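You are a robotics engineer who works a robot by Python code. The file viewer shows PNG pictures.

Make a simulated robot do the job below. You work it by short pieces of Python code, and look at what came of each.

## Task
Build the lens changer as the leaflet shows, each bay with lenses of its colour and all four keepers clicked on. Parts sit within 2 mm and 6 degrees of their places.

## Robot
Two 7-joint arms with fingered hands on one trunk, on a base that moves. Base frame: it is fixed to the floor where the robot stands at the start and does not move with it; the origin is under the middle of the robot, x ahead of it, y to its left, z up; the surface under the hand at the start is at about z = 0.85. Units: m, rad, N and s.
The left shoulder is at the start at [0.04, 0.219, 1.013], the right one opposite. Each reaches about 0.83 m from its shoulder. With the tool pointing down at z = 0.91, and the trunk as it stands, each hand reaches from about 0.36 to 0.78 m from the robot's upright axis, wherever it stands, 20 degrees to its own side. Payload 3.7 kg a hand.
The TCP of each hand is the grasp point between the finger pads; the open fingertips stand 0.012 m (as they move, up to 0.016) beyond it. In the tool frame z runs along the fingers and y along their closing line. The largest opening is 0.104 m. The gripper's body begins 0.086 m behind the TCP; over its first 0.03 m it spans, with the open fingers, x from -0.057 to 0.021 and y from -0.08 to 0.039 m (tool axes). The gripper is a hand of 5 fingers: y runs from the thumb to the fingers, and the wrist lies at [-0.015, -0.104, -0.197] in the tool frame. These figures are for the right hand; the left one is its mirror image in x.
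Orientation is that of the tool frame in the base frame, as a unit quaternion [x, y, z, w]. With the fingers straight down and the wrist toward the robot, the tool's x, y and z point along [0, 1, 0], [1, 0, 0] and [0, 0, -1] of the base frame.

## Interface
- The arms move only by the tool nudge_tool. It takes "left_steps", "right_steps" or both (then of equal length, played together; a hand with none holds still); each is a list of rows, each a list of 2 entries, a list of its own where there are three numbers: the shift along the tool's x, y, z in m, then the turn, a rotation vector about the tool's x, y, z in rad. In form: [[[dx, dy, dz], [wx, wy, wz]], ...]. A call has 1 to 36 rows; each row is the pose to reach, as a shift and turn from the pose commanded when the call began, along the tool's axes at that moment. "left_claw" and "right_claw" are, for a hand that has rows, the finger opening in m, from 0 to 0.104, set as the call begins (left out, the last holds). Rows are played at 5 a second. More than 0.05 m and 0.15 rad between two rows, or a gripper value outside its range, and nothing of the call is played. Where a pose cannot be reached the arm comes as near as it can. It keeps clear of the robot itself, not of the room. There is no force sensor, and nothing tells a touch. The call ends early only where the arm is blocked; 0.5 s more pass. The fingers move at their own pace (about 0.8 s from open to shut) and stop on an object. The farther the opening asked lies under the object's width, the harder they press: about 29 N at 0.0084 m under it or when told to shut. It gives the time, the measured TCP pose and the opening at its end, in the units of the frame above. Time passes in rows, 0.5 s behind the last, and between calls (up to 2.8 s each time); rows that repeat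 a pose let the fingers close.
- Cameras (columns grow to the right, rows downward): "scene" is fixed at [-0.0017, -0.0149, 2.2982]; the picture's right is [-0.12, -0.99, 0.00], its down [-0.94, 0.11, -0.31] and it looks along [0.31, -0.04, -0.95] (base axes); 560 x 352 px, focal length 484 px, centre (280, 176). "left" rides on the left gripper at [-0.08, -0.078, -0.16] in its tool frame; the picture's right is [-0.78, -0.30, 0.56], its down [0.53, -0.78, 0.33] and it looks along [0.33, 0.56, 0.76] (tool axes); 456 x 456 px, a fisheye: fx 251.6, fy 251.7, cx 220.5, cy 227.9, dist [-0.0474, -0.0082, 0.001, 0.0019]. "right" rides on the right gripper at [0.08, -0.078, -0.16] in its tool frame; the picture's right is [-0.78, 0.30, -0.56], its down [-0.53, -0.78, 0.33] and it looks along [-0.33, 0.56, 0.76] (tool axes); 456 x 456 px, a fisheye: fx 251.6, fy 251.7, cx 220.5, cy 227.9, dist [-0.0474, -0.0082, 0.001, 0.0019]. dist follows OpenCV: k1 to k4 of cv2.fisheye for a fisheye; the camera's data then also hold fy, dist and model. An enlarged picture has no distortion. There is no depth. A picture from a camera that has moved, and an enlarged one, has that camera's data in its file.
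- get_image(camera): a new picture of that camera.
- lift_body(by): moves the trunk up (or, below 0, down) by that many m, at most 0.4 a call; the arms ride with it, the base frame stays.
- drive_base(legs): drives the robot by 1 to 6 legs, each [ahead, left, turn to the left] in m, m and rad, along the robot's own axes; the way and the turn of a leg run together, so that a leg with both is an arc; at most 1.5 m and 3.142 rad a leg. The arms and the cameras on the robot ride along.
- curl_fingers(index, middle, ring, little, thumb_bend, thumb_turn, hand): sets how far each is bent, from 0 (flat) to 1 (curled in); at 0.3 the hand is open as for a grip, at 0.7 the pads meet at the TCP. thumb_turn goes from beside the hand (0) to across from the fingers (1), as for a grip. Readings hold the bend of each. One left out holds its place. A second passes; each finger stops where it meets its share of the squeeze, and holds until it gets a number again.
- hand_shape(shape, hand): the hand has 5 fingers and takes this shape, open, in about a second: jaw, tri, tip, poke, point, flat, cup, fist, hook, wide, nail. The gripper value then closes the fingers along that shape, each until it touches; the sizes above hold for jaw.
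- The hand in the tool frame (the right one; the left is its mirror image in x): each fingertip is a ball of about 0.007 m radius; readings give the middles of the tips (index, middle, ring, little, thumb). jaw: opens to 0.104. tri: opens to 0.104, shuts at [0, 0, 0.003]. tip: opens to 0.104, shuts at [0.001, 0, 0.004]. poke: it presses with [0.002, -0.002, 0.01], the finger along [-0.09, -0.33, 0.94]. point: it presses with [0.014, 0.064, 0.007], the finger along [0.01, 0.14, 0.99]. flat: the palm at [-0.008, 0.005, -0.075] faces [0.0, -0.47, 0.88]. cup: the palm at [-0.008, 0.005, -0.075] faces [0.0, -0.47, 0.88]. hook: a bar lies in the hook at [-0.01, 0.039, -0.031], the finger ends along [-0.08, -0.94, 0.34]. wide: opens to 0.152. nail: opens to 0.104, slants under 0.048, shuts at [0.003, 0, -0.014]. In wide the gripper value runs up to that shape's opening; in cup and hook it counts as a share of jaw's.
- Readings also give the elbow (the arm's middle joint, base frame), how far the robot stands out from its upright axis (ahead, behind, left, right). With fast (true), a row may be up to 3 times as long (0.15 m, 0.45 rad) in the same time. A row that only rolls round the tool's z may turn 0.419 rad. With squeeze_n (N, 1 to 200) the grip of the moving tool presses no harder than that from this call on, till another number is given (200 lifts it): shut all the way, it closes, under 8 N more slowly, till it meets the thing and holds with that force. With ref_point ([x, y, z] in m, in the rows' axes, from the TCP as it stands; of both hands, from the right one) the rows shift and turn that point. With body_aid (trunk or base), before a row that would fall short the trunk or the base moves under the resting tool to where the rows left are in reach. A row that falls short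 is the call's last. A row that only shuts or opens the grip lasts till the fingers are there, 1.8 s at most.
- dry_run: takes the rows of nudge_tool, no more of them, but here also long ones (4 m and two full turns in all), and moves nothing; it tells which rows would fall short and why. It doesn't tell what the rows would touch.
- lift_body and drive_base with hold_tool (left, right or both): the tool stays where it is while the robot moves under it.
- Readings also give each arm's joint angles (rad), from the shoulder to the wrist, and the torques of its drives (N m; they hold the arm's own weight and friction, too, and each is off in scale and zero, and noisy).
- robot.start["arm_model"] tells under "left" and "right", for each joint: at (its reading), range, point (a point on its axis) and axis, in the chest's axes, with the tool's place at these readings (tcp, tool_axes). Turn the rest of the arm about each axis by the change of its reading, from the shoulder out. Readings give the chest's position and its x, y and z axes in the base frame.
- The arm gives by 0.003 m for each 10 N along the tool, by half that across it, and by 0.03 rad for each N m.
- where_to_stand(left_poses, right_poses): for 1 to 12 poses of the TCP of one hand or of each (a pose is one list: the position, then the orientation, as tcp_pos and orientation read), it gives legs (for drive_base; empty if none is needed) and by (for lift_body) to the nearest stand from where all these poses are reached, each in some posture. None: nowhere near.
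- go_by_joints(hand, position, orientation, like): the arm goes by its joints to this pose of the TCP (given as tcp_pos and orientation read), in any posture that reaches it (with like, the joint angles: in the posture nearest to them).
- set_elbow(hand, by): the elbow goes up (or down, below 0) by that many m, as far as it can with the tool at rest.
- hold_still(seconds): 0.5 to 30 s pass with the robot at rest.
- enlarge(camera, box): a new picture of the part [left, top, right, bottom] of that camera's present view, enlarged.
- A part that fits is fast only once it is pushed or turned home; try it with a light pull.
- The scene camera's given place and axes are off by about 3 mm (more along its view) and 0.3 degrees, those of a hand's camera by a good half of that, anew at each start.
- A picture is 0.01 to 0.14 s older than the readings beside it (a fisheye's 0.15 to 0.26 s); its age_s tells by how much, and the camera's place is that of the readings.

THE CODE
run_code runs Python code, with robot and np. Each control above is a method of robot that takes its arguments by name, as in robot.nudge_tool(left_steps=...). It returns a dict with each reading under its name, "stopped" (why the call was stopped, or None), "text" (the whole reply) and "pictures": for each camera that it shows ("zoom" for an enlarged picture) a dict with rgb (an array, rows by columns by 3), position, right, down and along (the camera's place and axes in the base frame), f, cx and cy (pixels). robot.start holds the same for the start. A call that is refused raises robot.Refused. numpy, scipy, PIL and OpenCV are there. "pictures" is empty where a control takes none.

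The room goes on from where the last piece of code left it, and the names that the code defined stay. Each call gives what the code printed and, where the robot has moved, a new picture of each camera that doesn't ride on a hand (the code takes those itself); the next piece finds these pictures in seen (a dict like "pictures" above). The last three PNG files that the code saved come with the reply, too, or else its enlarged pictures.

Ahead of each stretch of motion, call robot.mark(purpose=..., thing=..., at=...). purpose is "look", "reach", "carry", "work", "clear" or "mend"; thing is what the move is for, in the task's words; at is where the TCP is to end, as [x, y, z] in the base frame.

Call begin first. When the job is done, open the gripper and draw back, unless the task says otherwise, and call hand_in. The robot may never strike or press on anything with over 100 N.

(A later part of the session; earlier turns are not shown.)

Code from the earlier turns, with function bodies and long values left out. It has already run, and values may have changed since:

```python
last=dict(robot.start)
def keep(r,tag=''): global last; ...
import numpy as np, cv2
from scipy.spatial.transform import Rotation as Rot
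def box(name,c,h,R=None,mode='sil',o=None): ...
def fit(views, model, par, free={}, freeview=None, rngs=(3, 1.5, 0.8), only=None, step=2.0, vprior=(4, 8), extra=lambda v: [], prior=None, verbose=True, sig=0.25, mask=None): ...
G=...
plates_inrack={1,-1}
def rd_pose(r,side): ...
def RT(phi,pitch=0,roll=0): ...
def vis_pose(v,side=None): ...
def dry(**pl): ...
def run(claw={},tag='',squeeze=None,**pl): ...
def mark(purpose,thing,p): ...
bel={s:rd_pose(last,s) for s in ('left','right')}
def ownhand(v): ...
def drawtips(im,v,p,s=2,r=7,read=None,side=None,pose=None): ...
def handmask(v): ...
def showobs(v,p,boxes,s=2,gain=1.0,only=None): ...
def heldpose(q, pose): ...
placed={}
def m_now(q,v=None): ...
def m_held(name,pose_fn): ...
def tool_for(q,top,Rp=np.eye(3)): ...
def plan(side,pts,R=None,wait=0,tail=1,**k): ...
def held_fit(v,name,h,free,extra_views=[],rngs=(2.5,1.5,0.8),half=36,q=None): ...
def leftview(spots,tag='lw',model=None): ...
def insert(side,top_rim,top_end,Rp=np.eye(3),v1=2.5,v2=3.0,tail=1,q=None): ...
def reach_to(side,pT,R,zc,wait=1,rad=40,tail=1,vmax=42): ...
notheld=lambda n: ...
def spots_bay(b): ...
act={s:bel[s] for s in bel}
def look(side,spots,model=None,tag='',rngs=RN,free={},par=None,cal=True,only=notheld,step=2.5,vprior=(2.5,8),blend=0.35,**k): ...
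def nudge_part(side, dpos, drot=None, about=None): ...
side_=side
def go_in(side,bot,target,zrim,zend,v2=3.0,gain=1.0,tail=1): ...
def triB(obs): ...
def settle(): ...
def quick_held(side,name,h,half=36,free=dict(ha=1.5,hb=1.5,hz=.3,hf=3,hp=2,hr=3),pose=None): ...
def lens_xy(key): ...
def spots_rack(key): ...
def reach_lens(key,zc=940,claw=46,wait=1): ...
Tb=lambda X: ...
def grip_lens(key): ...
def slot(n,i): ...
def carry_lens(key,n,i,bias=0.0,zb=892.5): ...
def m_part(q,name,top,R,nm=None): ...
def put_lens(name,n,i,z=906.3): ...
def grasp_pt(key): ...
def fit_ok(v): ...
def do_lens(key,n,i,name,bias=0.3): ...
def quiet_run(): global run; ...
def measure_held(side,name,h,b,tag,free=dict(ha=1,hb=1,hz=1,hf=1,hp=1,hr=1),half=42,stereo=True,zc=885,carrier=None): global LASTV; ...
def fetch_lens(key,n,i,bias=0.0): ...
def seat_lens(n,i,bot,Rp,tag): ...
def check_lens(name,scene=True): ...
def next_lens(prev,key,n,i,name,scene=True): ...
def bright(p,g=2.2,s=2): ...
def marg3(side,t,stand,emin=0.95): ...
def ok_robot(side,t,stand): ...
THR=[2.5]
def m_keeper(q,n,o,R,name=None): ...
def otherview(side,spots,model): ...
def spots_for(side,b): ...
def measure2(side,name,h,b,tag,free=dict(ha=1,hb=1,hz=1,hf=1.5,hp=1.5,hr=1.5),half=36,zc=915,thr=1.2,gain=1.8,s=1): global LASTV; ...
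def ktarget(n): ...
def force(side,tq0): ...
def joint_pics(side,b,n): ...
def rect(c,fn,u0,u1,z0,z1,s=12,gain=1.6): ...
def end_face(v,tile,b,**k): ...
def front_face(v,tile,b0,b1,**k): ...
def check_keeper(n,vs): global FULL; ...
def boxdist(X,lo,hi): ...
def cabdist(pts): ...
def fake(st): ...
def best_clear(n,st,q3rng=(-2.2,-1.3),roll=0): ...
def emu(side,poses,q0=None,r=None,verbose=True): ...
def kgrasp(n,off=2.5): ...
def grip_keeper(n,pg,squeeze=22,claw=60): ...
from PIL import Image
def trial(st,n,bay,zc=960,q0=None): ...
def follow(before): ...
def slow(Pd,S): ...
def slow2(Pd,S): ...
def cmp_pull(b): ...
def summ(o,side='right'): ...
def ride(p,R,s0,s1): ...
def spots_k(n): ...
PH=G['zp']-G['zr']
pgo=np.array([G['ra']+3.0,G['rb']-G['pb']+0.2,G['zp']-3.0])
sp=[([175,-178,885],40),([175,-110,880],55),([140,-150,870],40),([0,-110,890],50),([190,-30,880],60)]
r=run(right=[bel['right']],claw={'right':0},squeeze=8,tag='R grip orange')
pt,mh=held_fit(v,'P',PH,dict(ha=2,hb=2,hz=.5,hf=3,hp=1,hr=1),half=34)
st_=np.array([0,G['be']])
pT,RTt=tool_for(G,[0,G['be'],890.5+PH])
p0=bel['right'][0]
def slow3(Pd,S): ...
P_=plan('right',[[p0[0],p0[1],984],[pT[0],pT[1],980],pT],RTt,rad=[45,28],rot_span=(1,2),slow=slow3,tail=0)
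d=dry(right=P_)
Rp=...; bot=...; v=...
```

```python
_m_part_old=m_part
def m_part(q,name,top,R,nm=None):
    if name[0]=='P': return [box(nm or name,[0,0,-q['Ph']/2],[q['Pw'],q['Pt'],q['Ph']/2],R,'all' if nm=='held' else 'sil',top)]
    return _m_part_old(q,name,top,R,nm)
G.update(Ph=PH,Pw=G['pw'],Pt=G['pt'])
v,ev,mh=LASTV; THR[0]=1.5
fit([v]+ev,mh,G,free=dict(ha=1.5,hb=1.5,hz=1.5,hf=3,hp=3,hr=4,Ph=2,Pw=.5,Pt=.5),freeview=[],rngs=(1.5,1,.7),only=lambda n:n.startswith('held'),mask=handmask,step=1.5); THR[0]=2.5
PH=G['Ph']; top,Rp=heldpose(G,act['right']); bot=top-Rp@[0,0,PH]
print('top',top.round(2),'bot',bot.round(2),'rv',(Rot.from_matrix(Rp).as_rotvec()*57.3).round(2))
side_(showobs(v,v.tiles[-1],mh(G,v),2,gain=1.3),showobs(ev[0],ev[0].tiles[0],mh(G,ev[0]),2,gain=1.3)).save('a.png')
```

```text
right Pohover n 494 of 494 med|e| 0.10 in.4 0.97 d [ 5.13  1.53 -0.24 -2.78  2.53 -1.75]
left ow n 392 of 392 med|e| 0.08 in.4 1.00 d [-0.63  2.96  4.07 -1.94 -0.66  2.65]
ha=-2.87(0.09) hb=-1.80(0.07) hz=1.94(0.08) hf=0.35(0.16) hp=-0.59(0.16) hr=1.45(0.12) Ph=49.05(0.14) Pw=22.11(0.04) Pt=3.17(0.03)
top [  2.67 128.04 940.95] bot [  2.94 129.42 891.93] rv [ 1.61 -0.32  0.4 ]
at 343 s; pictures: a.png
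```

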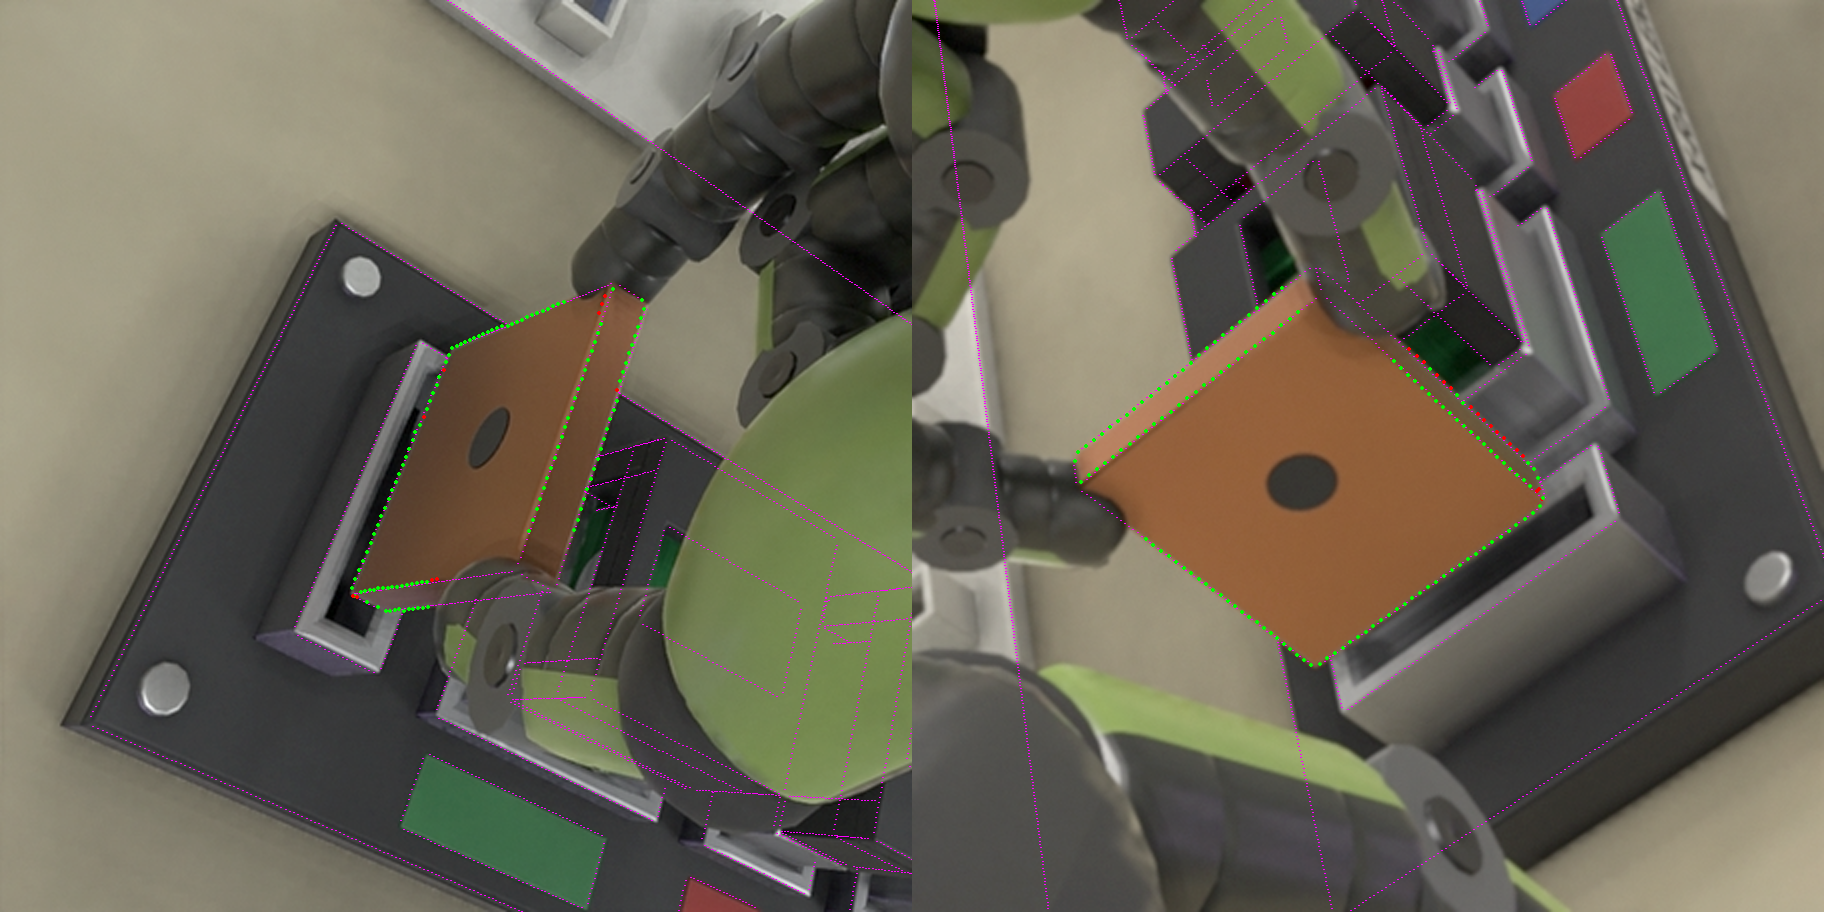

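```python
pT,_=nudge_part('right',np.r_[(st_-bot[:2])*[0.9,0.75],887.5-bot[2]])
run(right=plan('right',[pT],vmax=3,acc=2,tail=0),tag='Po rim'); settle()
v,top,bot,Rp=measure2('right','P',PH,G['be'],'Porim',zc=910,free=dict(ha=1.5,hb=1.5,hz=1.5,hf=3,hp=3,hr=4),half=42,thr=1.5,gain=1.4)
print('bot',bot.round(2),'err',(bot[:2]-st_).round(2),'rv',(Rot.from_matrix(Rp).as_rotvec()*57.3).round(2))
```

```text
right t 343.4 read [ -0.  128.3 933.1] [0.17 0.14 0.33] bel [  2.9 128.9 934.6] [0.02 0.09 0.06] gap 0.039 q [ 1.77 -0.01 -1.68  1.99  1.12 -1.66  2.01] elb [ -10. -167. 1180.] chz 1.1204
right Porim n 376 of 415 med|e| 0.07 in.4 0.99 d [ 4.89  2.2  -0.48 -2.65  1.58 -2.7 ]
vis [  2.02 129.63 935.17] [0.03 0.24 0.11] vis-bel [-0.87  0.75  0.59] [0.06 0.14 0.01]
left ow n 583 of 627 med|e| 0.07 in.4 0.97 d [-0.67  2.76  4.16 -1.64 -0.84  2.81]
right Porim n 498 of 500 med|e| 0.12 in.4 0.95 d [ 4.89  2.2  -0.48 -2.65  1.58 -2.7 ]
left ow n 375 of 375 med|e| 0.11 in.4 0.98 d [-0.67  2.76  4.16 -1.64 -0.84  2.81]
ha=-3.06(0.09) hb=-1.72(0.07) hz=2.27(0.07) hf=0.42(0.13) hp=-0.65(0.15) hr=1.44(0.07)
part top [ -1.03 127.91 937.45] bottom [ -0.69 129.24 888.42] ypr [ 0.44 -0.41  1.55]
bot [ -0.69 129.24 888.42] err [-0.69  1.11] rv [ 1.55 -0.4   0.45]
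at 344 s; pictures: scene, a.png
```

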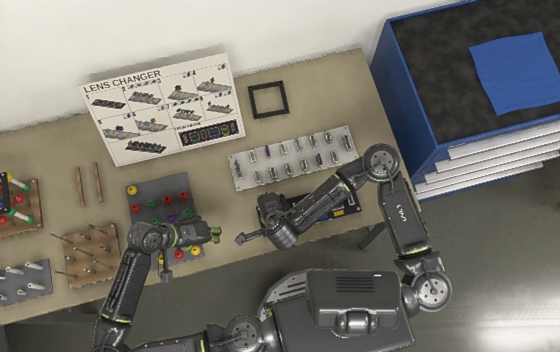

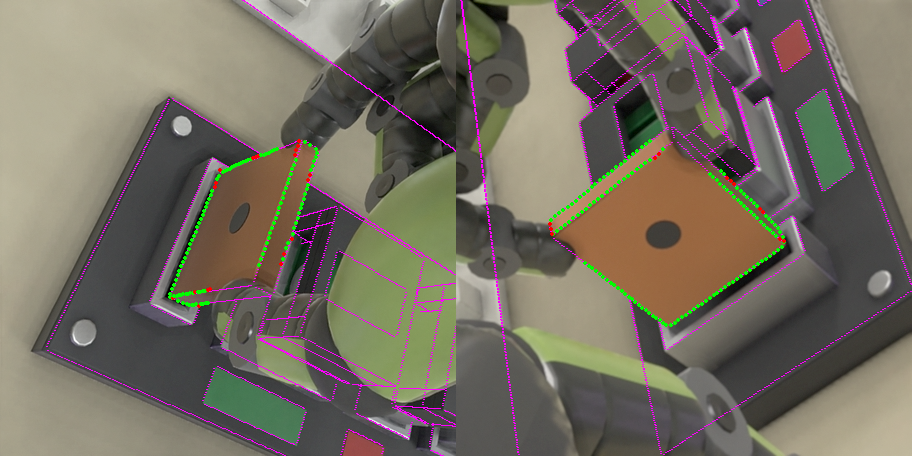

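```python
tq0=np.array(last['right_joint torques'])
P_=go_in('right',bot,[0,128.5],885.5,866.6,v2=4.5,tail=0,gain=.9)
run(right=P_,tag='Po in'); settle(); pc=bel['right'][0].copy()
print('F',force('right',tq0),last['right_fingertips'][0],last['right_fingertips'][4])
v,top,bot,Rp=measure2('right','P',PH,G['be'],'Poin',zc=898,free=dict(ha=1.5,hb=1.5,hz=2.5,hf=3,hp=3,hr=4),half=42,thr=1.5,gain=1.4)
print('top',top.round(2),'bot',bot.round(2),'err',(bot[:2]-st_).round(2),'rv',(Rot.from_matrix(Rp).as_rotvec()*57.3).round(2),'defl',act['right'][0][2]-pc[2])
```

```text
right t 345.8 read [  0.9 127.2 912.9] [0.17 0.14 0.33] bel [  2.6 129.  913.3] [0.02 0.14 0.08] gap 0.039 q [ 1.74 -0.02 -1.73  1.99  1.08 -1.62  2.04] elb [  -6. -163. 1174.] chz 1.121
F [-0.4 -0.4 -1.3] [0.0003, 0.0251, 0.004] [-0.0017, -0.029, 0.0033]
right Poin n 334 of 375 med|e| 0.09 in.4 0.95 d [ 5.11  2.37  0.2  -2.46  1.84 -3.21]
vis [  3.25 128.35 914.76] [0.03 0.3  0.2 ] vis-bel [ 0.61 -0.62  1.41] [0.12 0.15 0.01]
left ow n 492 of 540 med|e| 0.09 in.4 0.96 d [-0.89  2.88  3.91 -2.07 -1.23  2.84]
right Poin n 298 of 299 med|e| 0.15 in.4 0.80 d [ 5.11  2.37  0.2  -2.46  1.84 -3.21]
left ow n 191 of 191 med|e| 0.09 in.4 0.94 d [-0.89  2.88  3.91 -2.07 -1.23  2.84]
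ha=-2.99(0.12) hb=-1.44(0.09) hz=2.73(0.11) hf=0.40(0.25) hp=0.08(0.36) hr=3.39(0.47)
part top [  0.28 126.9  917.5 ] bottom [ -0.06 129.97 868.55] ypr [0.43 0.37 3.59]
top [  0.28 126.9  917.5 ] bot [ -0.06 129.97 868.55] err [-0.06  1.84] rv [3.59 0.39 0.42] defl 1.4077691279928786
at 346 s; pictures: scene, a.png
```

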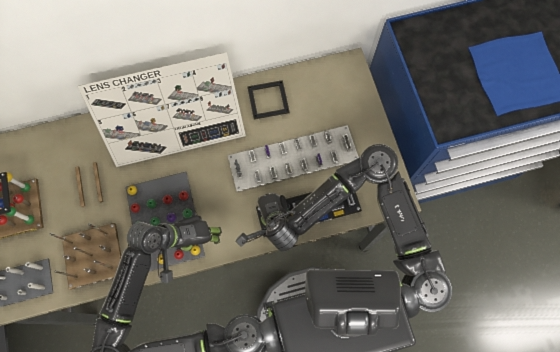

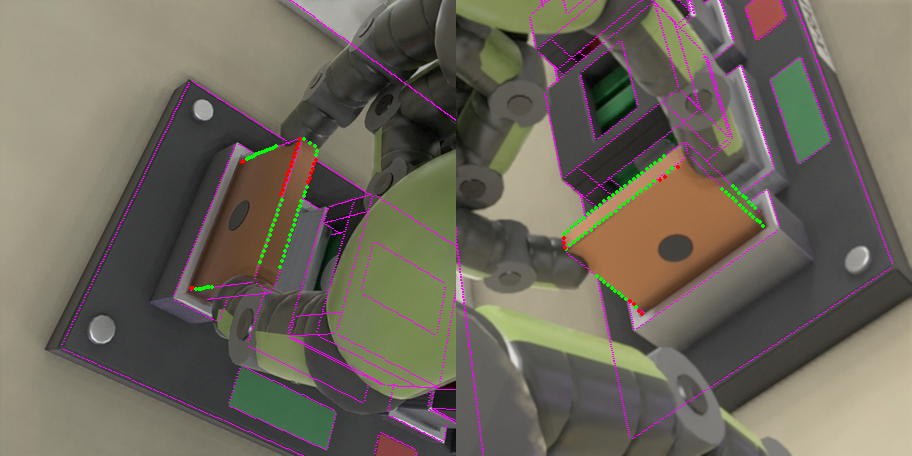

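```python
p0,R0=bel['right']; pe=p0+[0,1.0,-2.2]
mark('work','orange end plate',pe)
run(right=[(p0+(pe-p0)*x,R0) for x in (.6,1.0)],tag='Po press'); settle()
print('F',force('right',tq0),last['right_fingertips'][0],last['right_fingertips'][4])
v,top,bot,Rp=measure2('right','P',PH,G['be'],'Popress',zc=898,free=dict(ha=1.5,hb=1.5,hz=2.5,hf=3,hp=2,hr=2),half=42,thr=1.5,gain=1.4)
print('top',top.round(2),'bot',bot.round(2),'err',(bot[:2]-st_).round(2),'rv',(Rot.from_matrix(Rp).as_rotvec()*57.3).round(2),'defl',act['right'][0][2]-pe[2])
```

```text
right t 347.2 read [ -0.  128.9 910.6] [0.01 0.14 0.33] bel [  3.3 129.4 912.6] [0.02 0.2  0.12] gap 0.0392 q [ 1.72 -0.02 -1.71  1.99  1.06 -1.65  2.02] elb [  -7. -161. 1165.] chz 1.1179
F [-1.3 -0.  -5.3] [0.0003, 0.0251, 0.004] [-0.0017, -0.029, 0.0033]
right Popress n 322 of 369 med|e| 0.07 in.4 0.94 d [ 4.35  1.71 -0.46 -2.42  2.97 -2.48]
vis [  2.91 129.54 913.94] [-0.04  0.17  0.21] vis-bel [-0.34  0.19  1.38] [ 0.1  -0.03 -0.06]
left ow n 464 of 521 med|e| 0.09 in.4 0.95 d [-0.86  2.84  3.9  -2.12 -1.39  2.81]
right Popress n 285 of 285 med|e| 0.13 in.4 0.84 d [ 4.35  1.71 -0.46 -2.42  2.97 -2.48]
left ow n 174 of 180 med|e| 0.09 in.4 0.94 d [-0.86  2.84  3.9  -2.12 -1.39  2.81]
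ha=-2.69(0.13) hb=-1.56(0.09) hz=3.24(0.12) hf=0.67(0.27) hp=0.06(0.40) hr=1.76(0.46)
part top [  0.24 127.97 917.18] bottom [  0.02 129.66 868.16] ypr [0.64 0.23 1.97]
top [  0.24 127.97 917.18] bot [  0.02 129.66 868.16] err [0.02 1.53] rv [1.97 0.24 0.63] defl 1.3839830842176752
at 348 s; pictures: scene, a.png
```

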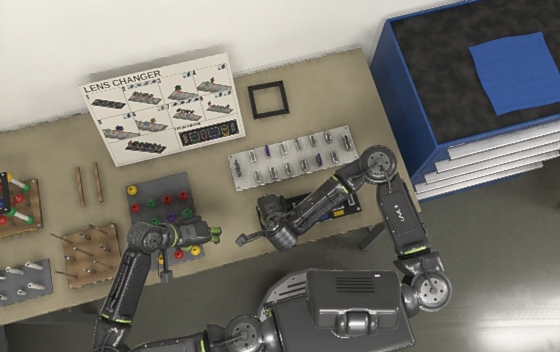

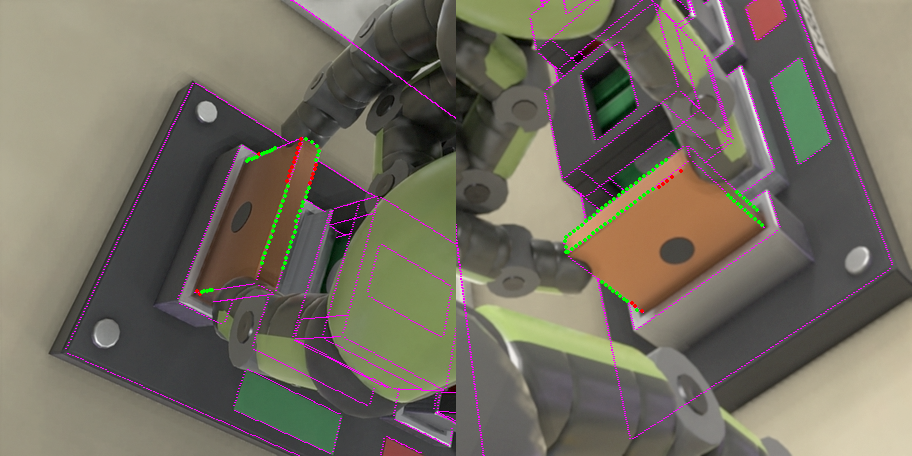

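```python
pgg=np.array([G['ra']+3.0,G['rb']+G['pb']-0.2,G['zp']-3.0])
p0,R0=bel['right']; park=np.array([-38,-324,965.])
PR=plan('right',[[p0[0],p0[1],962],park],RT(85),wait=2,rad=25,rot_span=(1,2),vmax=42,slow=lambda Pd,S:np.minimum(7+0.9*S,8+0.75*(S[-1]-S)),tail=0)
PL=plan('left',[[pgg[0]-10,pgg[1]+8,958],pgg+[0,0,20]],RT(0),wait=6,rad=25,slow=slow,vmax=42,tail=0)
n=max(len(PR),len(PL)); print(len(PR),len(PL))
PR+=[PR[-1]]*(n-len(PR)); PL=[PL[0]]*(n-len(PL))+PL
oR=emu('right',PR); oL=emu('left',PL)
def handpts(side,p,R):
    s=1 if side=='right' else -1
    return np.array([p+R@np.array(x)*[s,1,1] for x in [(0,40,0),(0,-40,0),(0,40,-60),(-40,0,-70),(0,-30,-100),(80,-78,-160),(-15,-104,-197)]])
print([int(min(np.linalg.norm(a-b) for a in handpts('right',*x) for b in handpts('left',*y))) for x,y in zip(PR,PL)])
print([p.round(0).tolist() for p,_ in PR]); print([p.round(0).tolist() for p,_ in PL])
d=dry(right=PR,left=PL)
```

```text
20 21
end q [ 1.75  1.61 -1.6   1.93  2.21 -1.44 -1.16] elbow [-314. -501. 1121.] max err 0.0000 min margin 0.03 min cab 151.0 end cab 151.0 min elbow z 1121
end q [ 1.5   0.72 -1.47  1.86  0.95 -1.38  1.17] elbow [ -68.  449. 1102.] max err 0.0000 min margin 0.41 min cab  end cab 555.0 min elbow z 1102
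[97, 97, 101, 114, 133, 155, 190, 231, 256, 272, 290, 311, 334, 360, 389, 419, 443, 460, 469, 473, 473]
[[3.0, 130.0, 914.0], [3.0, 130.0, 914.0], [3.0, 130.0, 922.0], [3.0, 129.0, 941.0], [2.0, 120.0, 958.0], [-0.0, 97.0, 962.0], [-3.0, 61.0, 962.0], [-7.0, 21.0, 963.0], [-10.0, -14.0, 963.0], [-13.0, -48.0, 963.0], [-16.0, -80.0, 963.0], [-19.0, -111.0, 964.0], [-22.0, -143.0, 964.0], [-25.0, -175.0, 964.0], [-28.0, -210.0, 964.0], [-31.0, -248.0, 965.0], [-34.0, -281.0, 965.0], [-36.0, -304.0, 965.0], [-38.0, -319.0, 965.0], [-38.0, -324.0, 965.0], [-38.0, -324.0, 965.0]]
[[-38.0, 323.0, 962.0], [-38.0, 323.0, 962.0], [-38.0, 323.0, 962.0], [-38.0, 323.0, 962.0], [-38.0, 323.0, 962.0], [-38.0, 323.0, 962.0], [-32.0, 319.0, 961.0], [-15.0, 308.0, 961.0], [7.0, 294.0, 961.0], [26.0, 281.0, 960.0], [43.0, 270.0, 960.0], [59.0, 259.0, 960.0], [75.0, 248.0, 960.0], [90.0, 238.0, 959.0], [106.0, 227.0, 959.0], [123.0, 216.0, 959.0], [141.0, 204.0, 958.0], [160.0, 191.0, 956.0], [172.0, 182.0, 943.0], [176.0, 179.0, 931.0], [178.0, 178.0, 926.0]]
dry: every row is in reach
left fingertips at the last pose, as now bent (base frame): [[0.529, 0.06, 0.922], [0.525, 0.077, 0.922], [0.479, 0.087, 0.982], [0.477, 0.098, 0.988], [0.452, 0.058, 0.923]]
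right fingertips at the last pose, as now bent (base frame): [[0.346, -0.442, 0.956], [0.356, -0.469, 1.018], [0.372, -0.47, 1.026], [0.384, -0.47, 1.031], [0.35, -0.495, 0.956]]
at 348 s; pictures: scene
```

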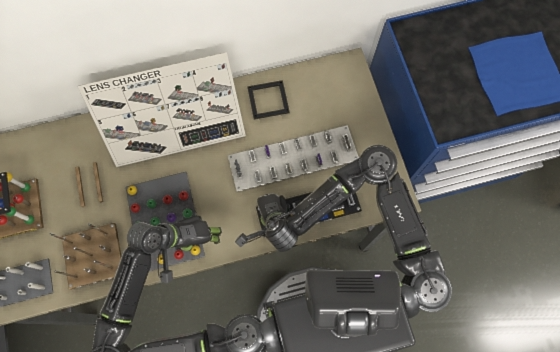

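```python
PR=plan('right',[[p0[0],p0[1],962],[55,-130,965],park],RT(85),wait=2,rad=[25,90],rot_span=(1,3),vmax=42,slow=lambda Pd,S:np.minimum(7+0.9*S,8+0.75*(S[-1]-S)),tail=0)
PL=plan('left',[[pgg[0]-10,pgg[1]+8,958],pgg+[0,0,20]],RT(0),wait=6,rad=25,slow=slow,vmax=42,tail=0)
n=max(len(PR),len(PL)); PR+=[PR[-1]]*(n-len(PR)); PL=[PL[0]]*(n-len(PL))+PL
oR=emu('right',PR)
d=dry(right=PR,left=PL); assert 'every row' in d['text']
mark('reach','grey end plate',pgg)
r=keep(robot.hand_shape(shape='tip',hand='left'),'L tip')
mark('reach','grey end plate',pgg)
run(right=PR,left=PL,claw={'right':60,'left':60},tag='R release, L above grey'); settle()
placed['Po']=1; G.update(PoA=0.1,PoB=128.3,PoZ=917.3,PoF=0,PoP=0,PoR=0)
spg=[([175,178,885],40),([175,110,880],55),([140,150,870],40),([0,110,890],50),([190,30,880],60)]
v=look('left',spg,tag='aPg')
side_(*[showobs(v,t,m_now(G),1,gain=1.4) for t in v.tiles[:3]]).save('a.png')
drawtips(showobs(v,v.tiles[0],m_now(G),2,gain=1.4),v,v.tiles[0],2).save('b.png'); print(last['left_fingertips'])
```

```text
end q [ 1.72  1.61 -1.58  1.93  2.21 -1.44 -1.16] elbow [-314. -501. 1122.] max err 0.0000 min margin 0.22 min cab 147.0 end cab 151.0 min elbow z 1122
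dry: every row is in reach
left fingertips at the last pose, as now bent (base frame): [[0.529, 0.06, 0.922], [0.525, 0.077, 0.922], [0.479, 0.087, 0.982], [0.477, 0.098, 0.988], [0.452, 0.058, 0.923]]
right fingertips at the last pose, as now bent (base frame): [[0.346, -0.442, 0.956], [0.356, -0.469, 1.018], [0.372, -0.47, 1.026], [0.384, -0.47, 1.031], [0.35, -0.495, 0.956]]
right t 355.5 read [ -40.9 -325.5  960.9] [84.68 -0.11 -0.  ] bel [ -38. -324.  965.] [85.  0.  0.] gap 0.0607 q [ 1.62  1.63 -1.49  1.96  2.21 -1.42 -1.16] elb [-319. -505. 1122.] chz 1.1206
left t 355.5 read [173.5 178.4 926. ] [0.01 0.16 0.01] bel [178.  177.8 926. ] [-0.  0. -0.] gap 0.0605 q [ 1.48  0.74 -1.44  1.88  0.94 -1.39  1.16] elb [ -76.  450. 1098.] chz 1.1206
left aPg n 544 of 571 med|e| 0.09 in.4 0.92 d [-1.59 -1.12  2.95 -0.79 -1.32  0.56]
vis [175.41 179.1  927.68] [0.03 0.2  0.01] vis-bel [-2.55  1.34  1.69] [0.01 0.2  0.03]
[[0.0001, 0.0372, 0.0033], [0.0085, -0.0043, -0.047], [0.025, -0.0083, -0.0549], [0.0353, -0.0075, -0.0614], [0.0002, -0.0381, 0.0026]]
at 356 s; pictures: scene, a.png, b.png
```

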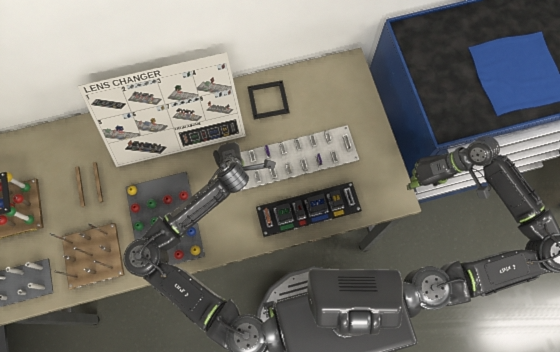

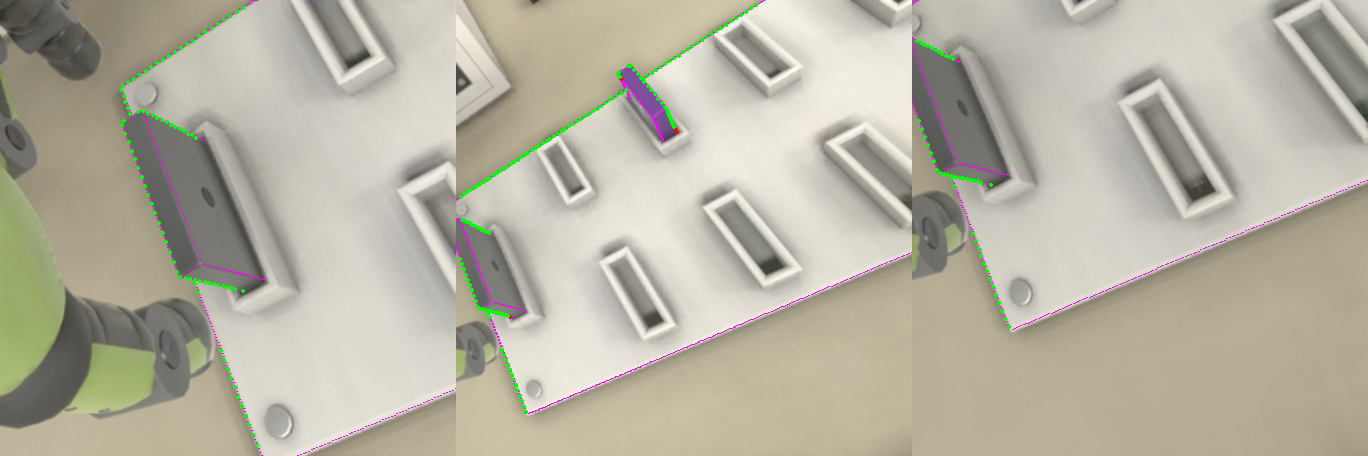

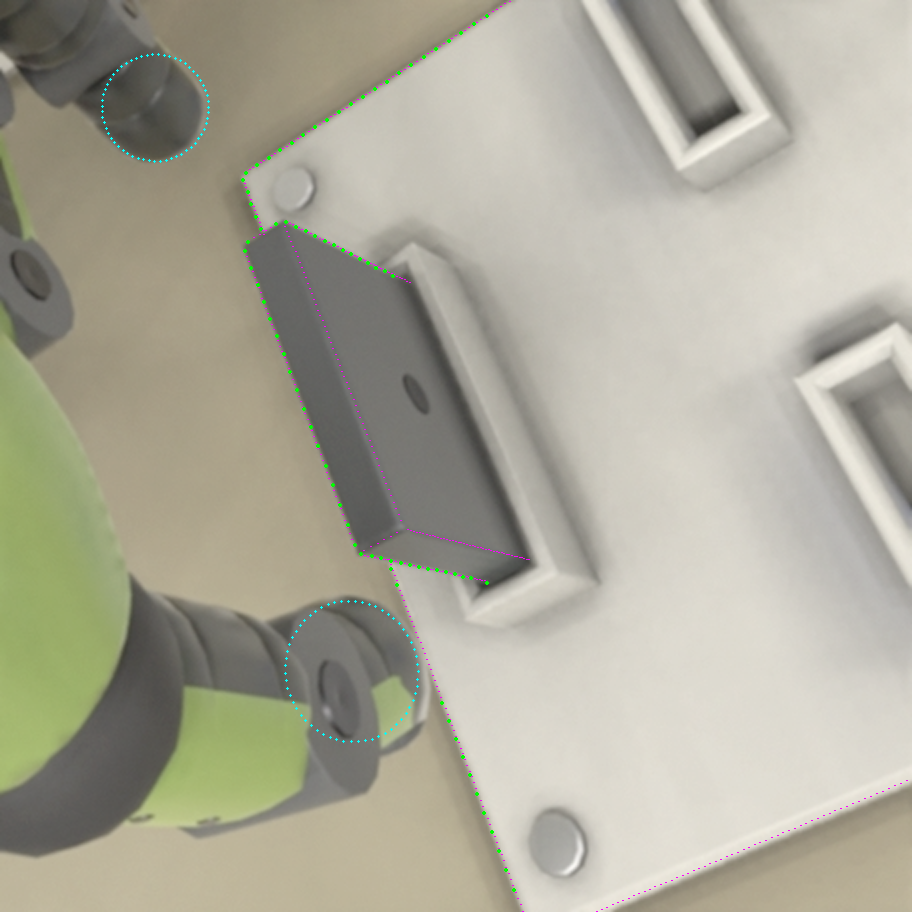

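```python
pgg=np.array([G['ra']+2.8,G['rb']+G['pb']+0.1,G['zp']-3.0])
mark('reach','grey end plate',pgg)
r=run(left=plan('left',[pgg],vmax=8,acc=5,tail=0),claw={'left':58},tag='L at grey')
v=look('left',spg,tag='atPg'); assert abs(act['left'][0][1]-G['pb'])<1.8
r=run(left=[bel['left']],claw={'left':0},squeeze=8,tag='L grip grey'); print(r['left_fingertips'],r['left_finger_gap'])
plates_inrack.discard(1)
G.update(ha=-2.8,hb=0,hz=3,hf=0,hp=0,hr=0)
v=look('left',spg[1:],tag='gPg',model=m_held('P',vis_pose))
G['hz']=G['zp']-act['left'][0][2]
THR[0]=1.5; pt,mh=held_fit(v,'P',PH,dict(ha=2,hb=2,hz=.5,hf=3,hp=1,hr=1),half=34); THR[0]=2.5
drawtips(showobs(v,pt,mh(G,v),2,gain=1.3),v,pt,2).save('b.png')
```

```text
left t 357.3 read [177.4 178.3 904.8] [ 0.01  0.25 -0.06] bel [177.8 178.1 906. ] [0.01 0.07 0.  ] gap 0.0586 q [ 1.45  0.74 -1.47  1.87  0.9  -1.34  1.18] elb [ -74.  451. 1095.] chz 1.1211
left atPg n 454 of 483 med|e| 0.13 in.4 0.91 d [-1.98 -1.22  6.19  2.16  1.    2.49]
vis [178.37 178.97 908.12] [ 0.02  0.31 -0.03] vis-bel [0.61 0.9  2.14] [-0.03  0.24  0.01]
left t 359.0 read [177.4 178.1 905. ] [0.01 0.16 0.01] bel [178.4 179.  908.1] [ 0.01  0.16 -0.01] gap 0.0372 q [ 1.45  0.74 -1.47  1.87  0.9  -1.34  1.18] elb [ -74.  451. 1095.] chz 1.1211
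[[0.0005, 0.0249, 0.0047], [0.0086, -0.0041, -0.052], [0.0244, -0.0073, -0.06], [0.0358, -0.0068, -0.0661], [-0.0008, -0.0282, 0.0029]] 0.0372
left gPg n 313 of 327 med|e| 0.13 in.4 0.88 d [-2.01 -1.5   4.5   3.17  1.91  3.22]
vis [178.1  178.77 906.6 ] [0.06 0.33 0.04] vis-bel [-0.27 -0.2  -1.52] [0.05 0.18 0.04]
left gPg n 213 of 232 med|e| 0.13 in.4 0.92 d [-2.01 -1.5   4.5   3.17  1.91  3.22]
ha=-2.28(0.46) hb=-0.50(0.23) hz=2.14(0.47) hf=-0.01(0.45) hp=0.72(0.78) hr=-0.84(0.68)
part top [175.83 178.27 908.75] bottom [174.94 177.58 859.72] ypr [ 0.05  1.05 -0.8 ]
at 359 s; pictures: scene, b.png
```

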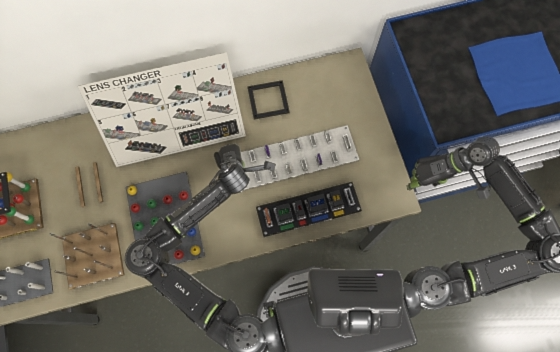

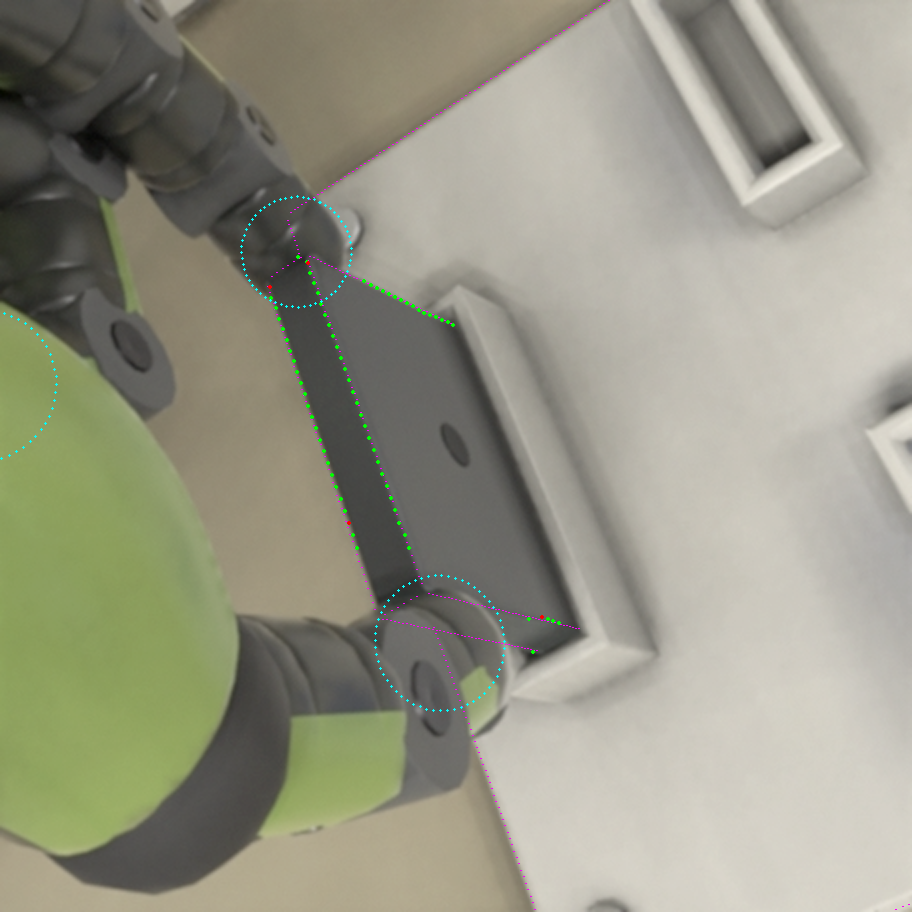

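```python
pr,Rr=rd_pose(last,'right'); bel['right']=(pr+[1.7,0.6,1.8],Rr); act['right']=bel['right']
G.update(ha=-2.5,hb=-0.6,hz=2.2,hf=0,hp=0,hr=0)
st_=np.array([0,-G['be']]); pT,RTt=tool_for(G,[0,-G['be'],890.5+PH]); p0=bel['left'][0]
P_=plan('left',[[p0[0],p0[1],984],[pT[0],pT[1],980],pT],RTt,rad=[45,28],rot_span=(1,2),slow=slow3,tail=0)
out=emu('left',P_)
d=dry(left=P_+[(pT+[0,0,-25],RTt)]); assert 'every row' in d['text']
mark('carry','grey end plate',[3,-G['be'],915])
run(left=P_,tag='L grey over slot'); settle(); print(last['left_fingertips'][0],last['left_fingertips'][4],last['left_finger_gap'])
v,top,bot,Rp=measure2('left','P',PH,-G['be'],'Pghover',zc=912,free=dict(ha=1.5,hb=1.5,hz=1.5,hf=3,hp=3,hr=4),half=42,thr=1.5,gain=1.5)
print('bot',bot.round(2),'err',(bot[:2]-st_).round(2),'rv',(Rot.from_matrix(Rp).as_rotvec()*57.3).round(2))
```

```text
end q [ 1.58 -0.21 -1.54  1.74  0.97 -1.82  1.86] elbow [ -12.  167. 1125.] max err 0.0000 min margin 0.15 min cab  end cab 309.0 min elbow z 1096
dry: every row is in reach
left fingertips at the last pose, as now bent (base frame): [[0.386, -0.262, 0.905], [0.356, -0.257, 0.961], [0.351, -0.241, 0.969], [0.349, -0.231, 0.975], [0.332, -0.269, 0.906]]
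left t 362.9 read [  -0.7 -127.9  934.3] [ 0.01 -0.09  0.08] bel [   2.5 -127.5  937.3] [0. 0. 0.] gap 0.0366 q [ 1.72 -0.2  -1.64  1.76  1.09 -1.7   1.95] elb [ -20.  168. 1164.] chz 1.1225
[0.0005, 0.0249, 0.0047] [-0.0008, -0.0282, 0.0029] 0.0366
left Pghover n 305 of 332 med|e| 0.10 in.4 0.95 d [-2.02 -0.88  3.72  1.12  1.25 -0.35]
vis [   0.68 -127.93  935.88] [-0.06 -0.05 -0.08] vis-bel [-1.82 -0.4  -1.46] [-0.08 -0.05 -0.06]
right ow n 685 of 708 med|e| 0.08 in.4 0.91 d [ 0.85  2.56 -0.83  2.85  0.05  2.22]
left Pghover n 473 of 495 med|e| 0.20 in.4 0.82 d [-2.02 -0.88  3.72  1.12  1.25 -0.35]
right ow n 391 of 414 med|e| 0.11 in.4 0.85 d [ 0.85  2.56 -0.83  2.85  0.05  2.22]
ha=-2.37(0.12) hb=-0.70(0.09) hz=1.86(0.09) hf=0.61(0.15) hp=1.57(0.20) hr=-0.71(0.10)
part top [  -1.7  -128.62  937.74] bottom [  -2.99 -129.31  888.72] ypr [ 0.54  1.52 -0.79]
bot [  -2.99 -129.31  888.72] err [-2.99 -1.18] rv [-0.8   1.52  0.56]
at 363 s; pictures: scene, a.png
```

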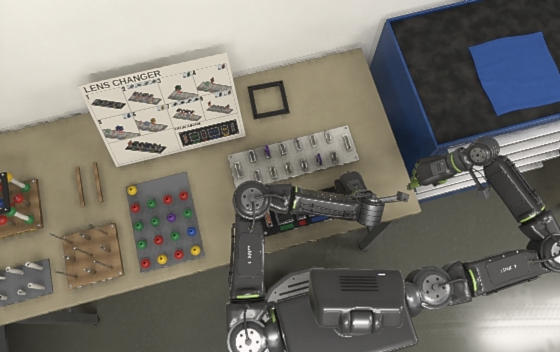

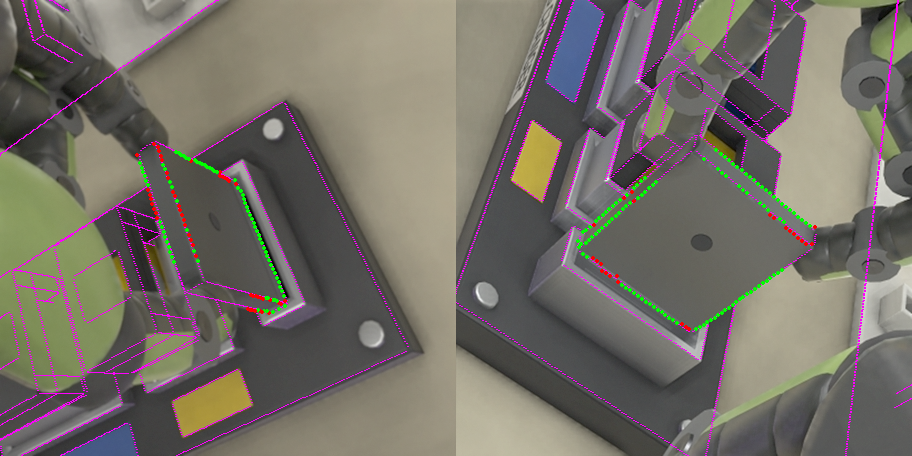

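```python
v,ev,mh=LASTV; THR[0]=1.5; q=dict(G)
fit([v]+ev,mh,q,free=dict(ha=1.5,hb=1.5,hz=1.5,hf=3,hp=3,hr=4,Ph=1,Pw=.5,Pt=.5),freeview=[],rngs=(2.5,1.5,1,.7),only=lambda n:n.startswith('held'),mask=handmask,step=1.5); THR[0]=2.5
top,Rp=heldpose(q,act['left']); bot=top-Rp@[0,0,q['Ph']]
print('top',top.round(2),'bot',bot.round(2),'rv',(Rot.from_matrix(Rp).as_rotvec()*57.3).round(2))
side_(showobs(v,v.tiles[-1],mh(q,v),2,gain=1.7),showobs(ev[0],ev[0].tiles[0],mh(q,ev[0]),2,gain=1.7)).save('a.png')
```

```text
left Pghover n 405 of 500 med|e| 0.11 in.4 0.77 d [-2.02 -0.88  3.72  1.12  1.25 -0.35]
right ow n 388 of 411 med|e| 0.14 in.4 0.92 d [ 0.85  2.56 -0.83  2.85  0.05  2.22]
ha=-2.74(0.12) hb=-0.71(0.08) hz=1.84(0.10) hf=1.15(0.19) hp=2.32(0.22) hr=-3.40(0.13) Ph=46.03(0.15) Pw=22.03(0.06) Pt=3.57(0.04)
top [  -2.07 -128.63  937.73] bot [  -3.83 -131.46  891.81] rv [-3.5   2.24  1.16]
at 363 s; pictures: a.png
```

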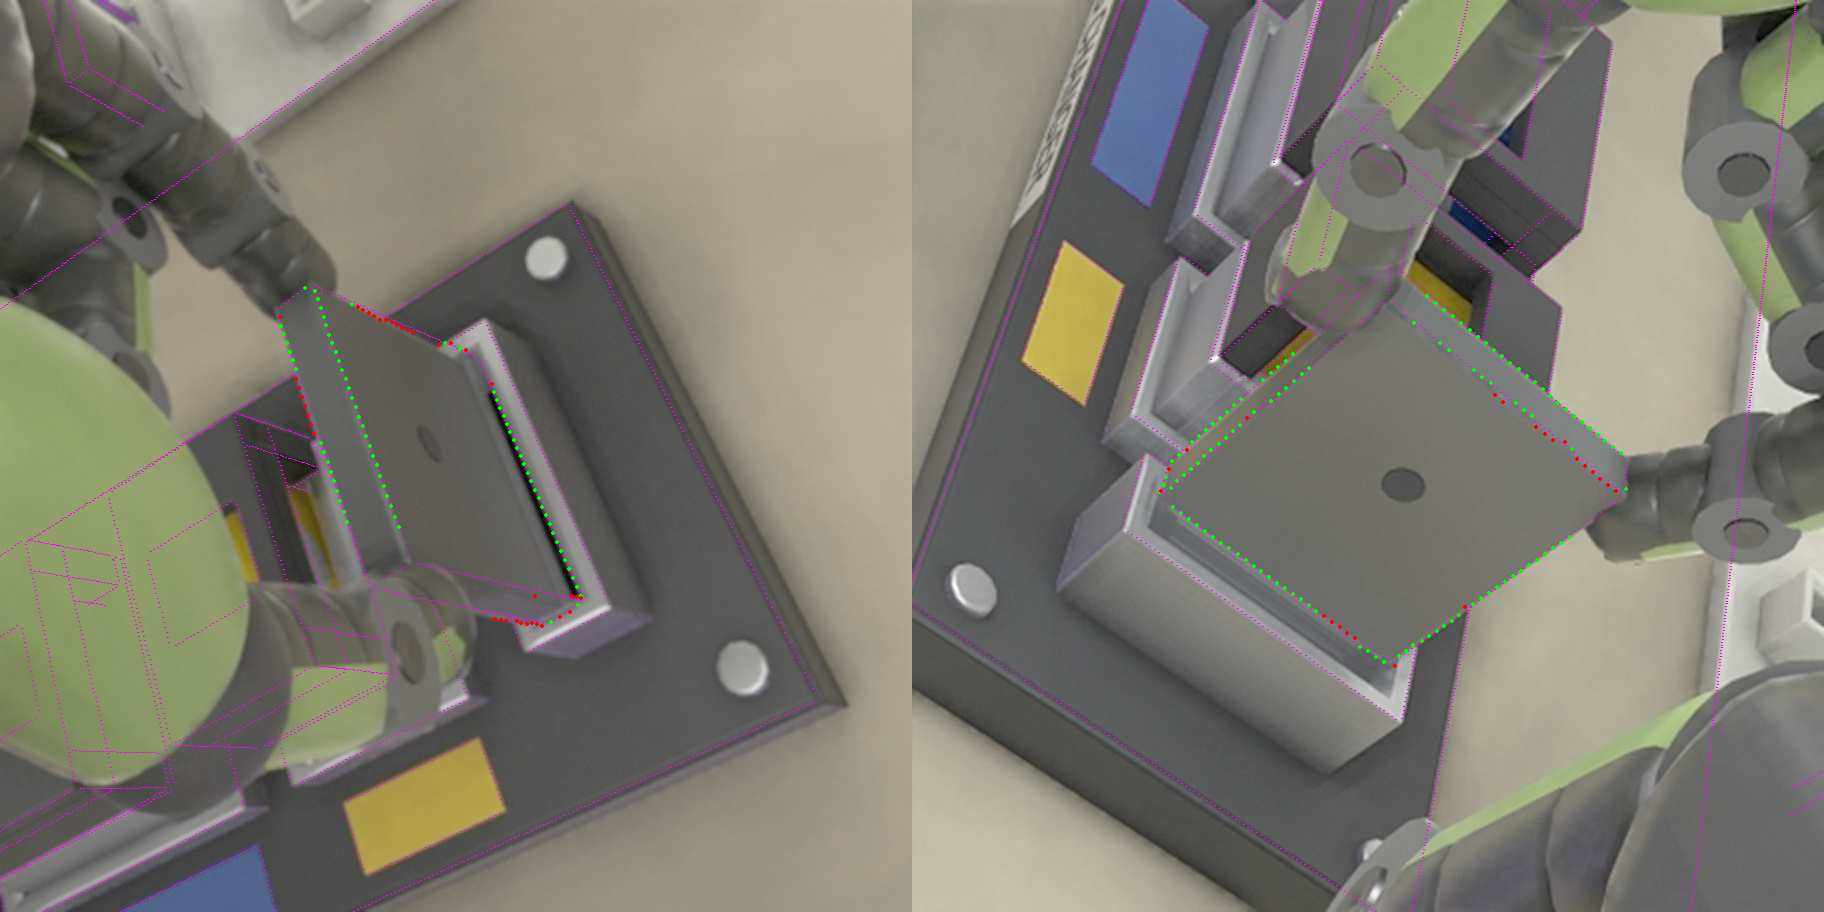

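```python
def clean(t,box,s=4,g=2.0,off=20):
    im=np.clip((t['rgb'].astype(float)-off)*g,0,255).astype(np.uint8); im=Image.fromarray(im).crop(box)
    return im.resize((im.size[0]*s,im.size[1]*s),Image.BICUBIC)
tl=v.tiles[-1]; tr=ev[0].tiles[0]
BL=(110,120,330,340); BR=(100,120,380,350)
side_(clean(tl,BL,4,2.4,25),clean(tr,BR,4,2.2,20)).save('a.png')
side_(showobs(v,tl,mh(G,v),2,gain=1.7),showobs(ev[0],tr,mh(G,ev[0]),2,gain=1.7)).save('b.png') if False else None
```

```text
at 363 s; pictures: a.png
```

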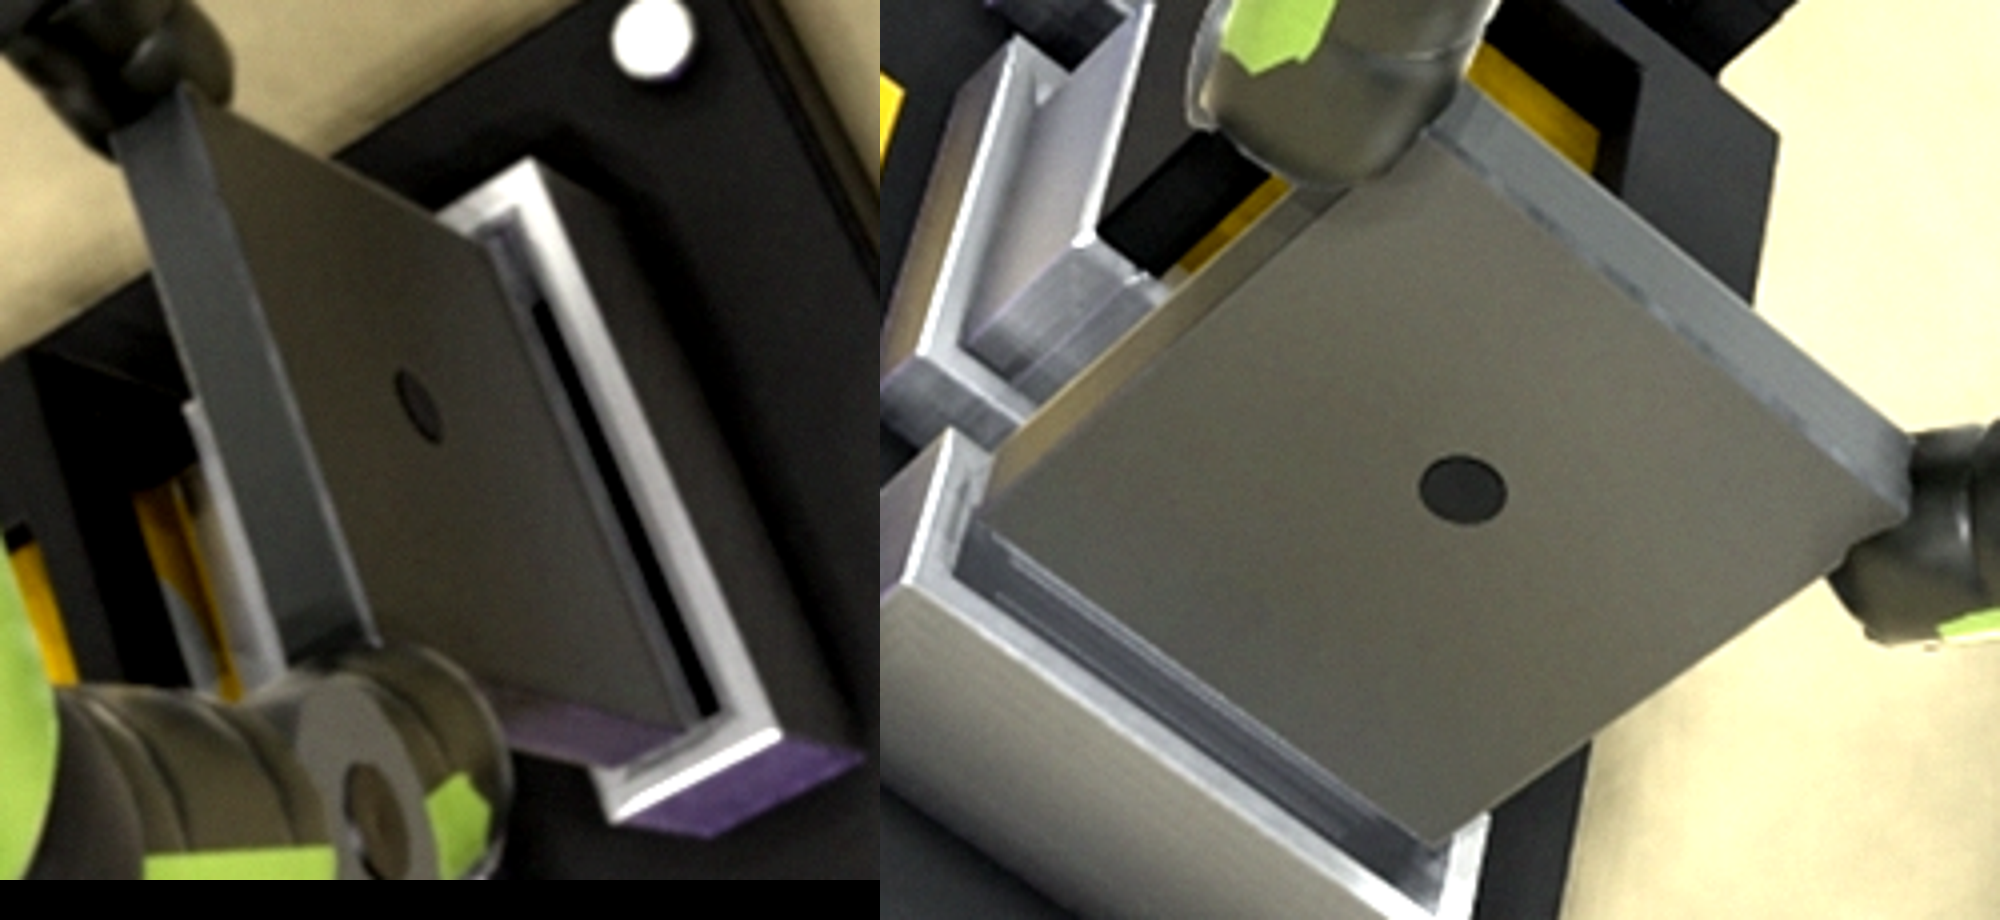

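```python
cl=v.cam_(tl); cr=ev[0].cam_(tr)
fl=lambda x,y:(BL[0]+(x+.5)/4-.5,BL[1]+(y+.5)/4-.5); fr=lambda x,y:(BR[0]+(x-880+.5)/4-.5,BR[1]+(y+.5)/4-.5)
for nm,a,b in [('bot far',(483,245),(1432,845)),('bot near',(683,730),(980,517)),('top far',(192,88),(1912,515)),('top near',(378,640),(1425,128)),('hole',(418,406),(1463,489)),('slot near -b',(782,735),(905,583))]:
    print(nm,triB([(cl,fl(*a)),(cr,fr(*b))]))
```

```text
bot far (array([  20.3, -130.4,  888.1]), [0.2, 0.2])
bot near (array([ -23.4, -130.3,  888.4]), [0.0, 0.0])
top far (array([  19.6, -132.8,  937.7]), [0.4, 0.4])
top near (array([ -23.1, -131.5,  937.2]), [0.2, 0.2])
hole (array([  -1.5, -131.2,  916.3]), [0.1, 0.1])
slot near -b (array([ -26. , -136.3,  884.6]), [0.1, 0.1])
at 363 s; pictures: none, as the robot has not moved
```

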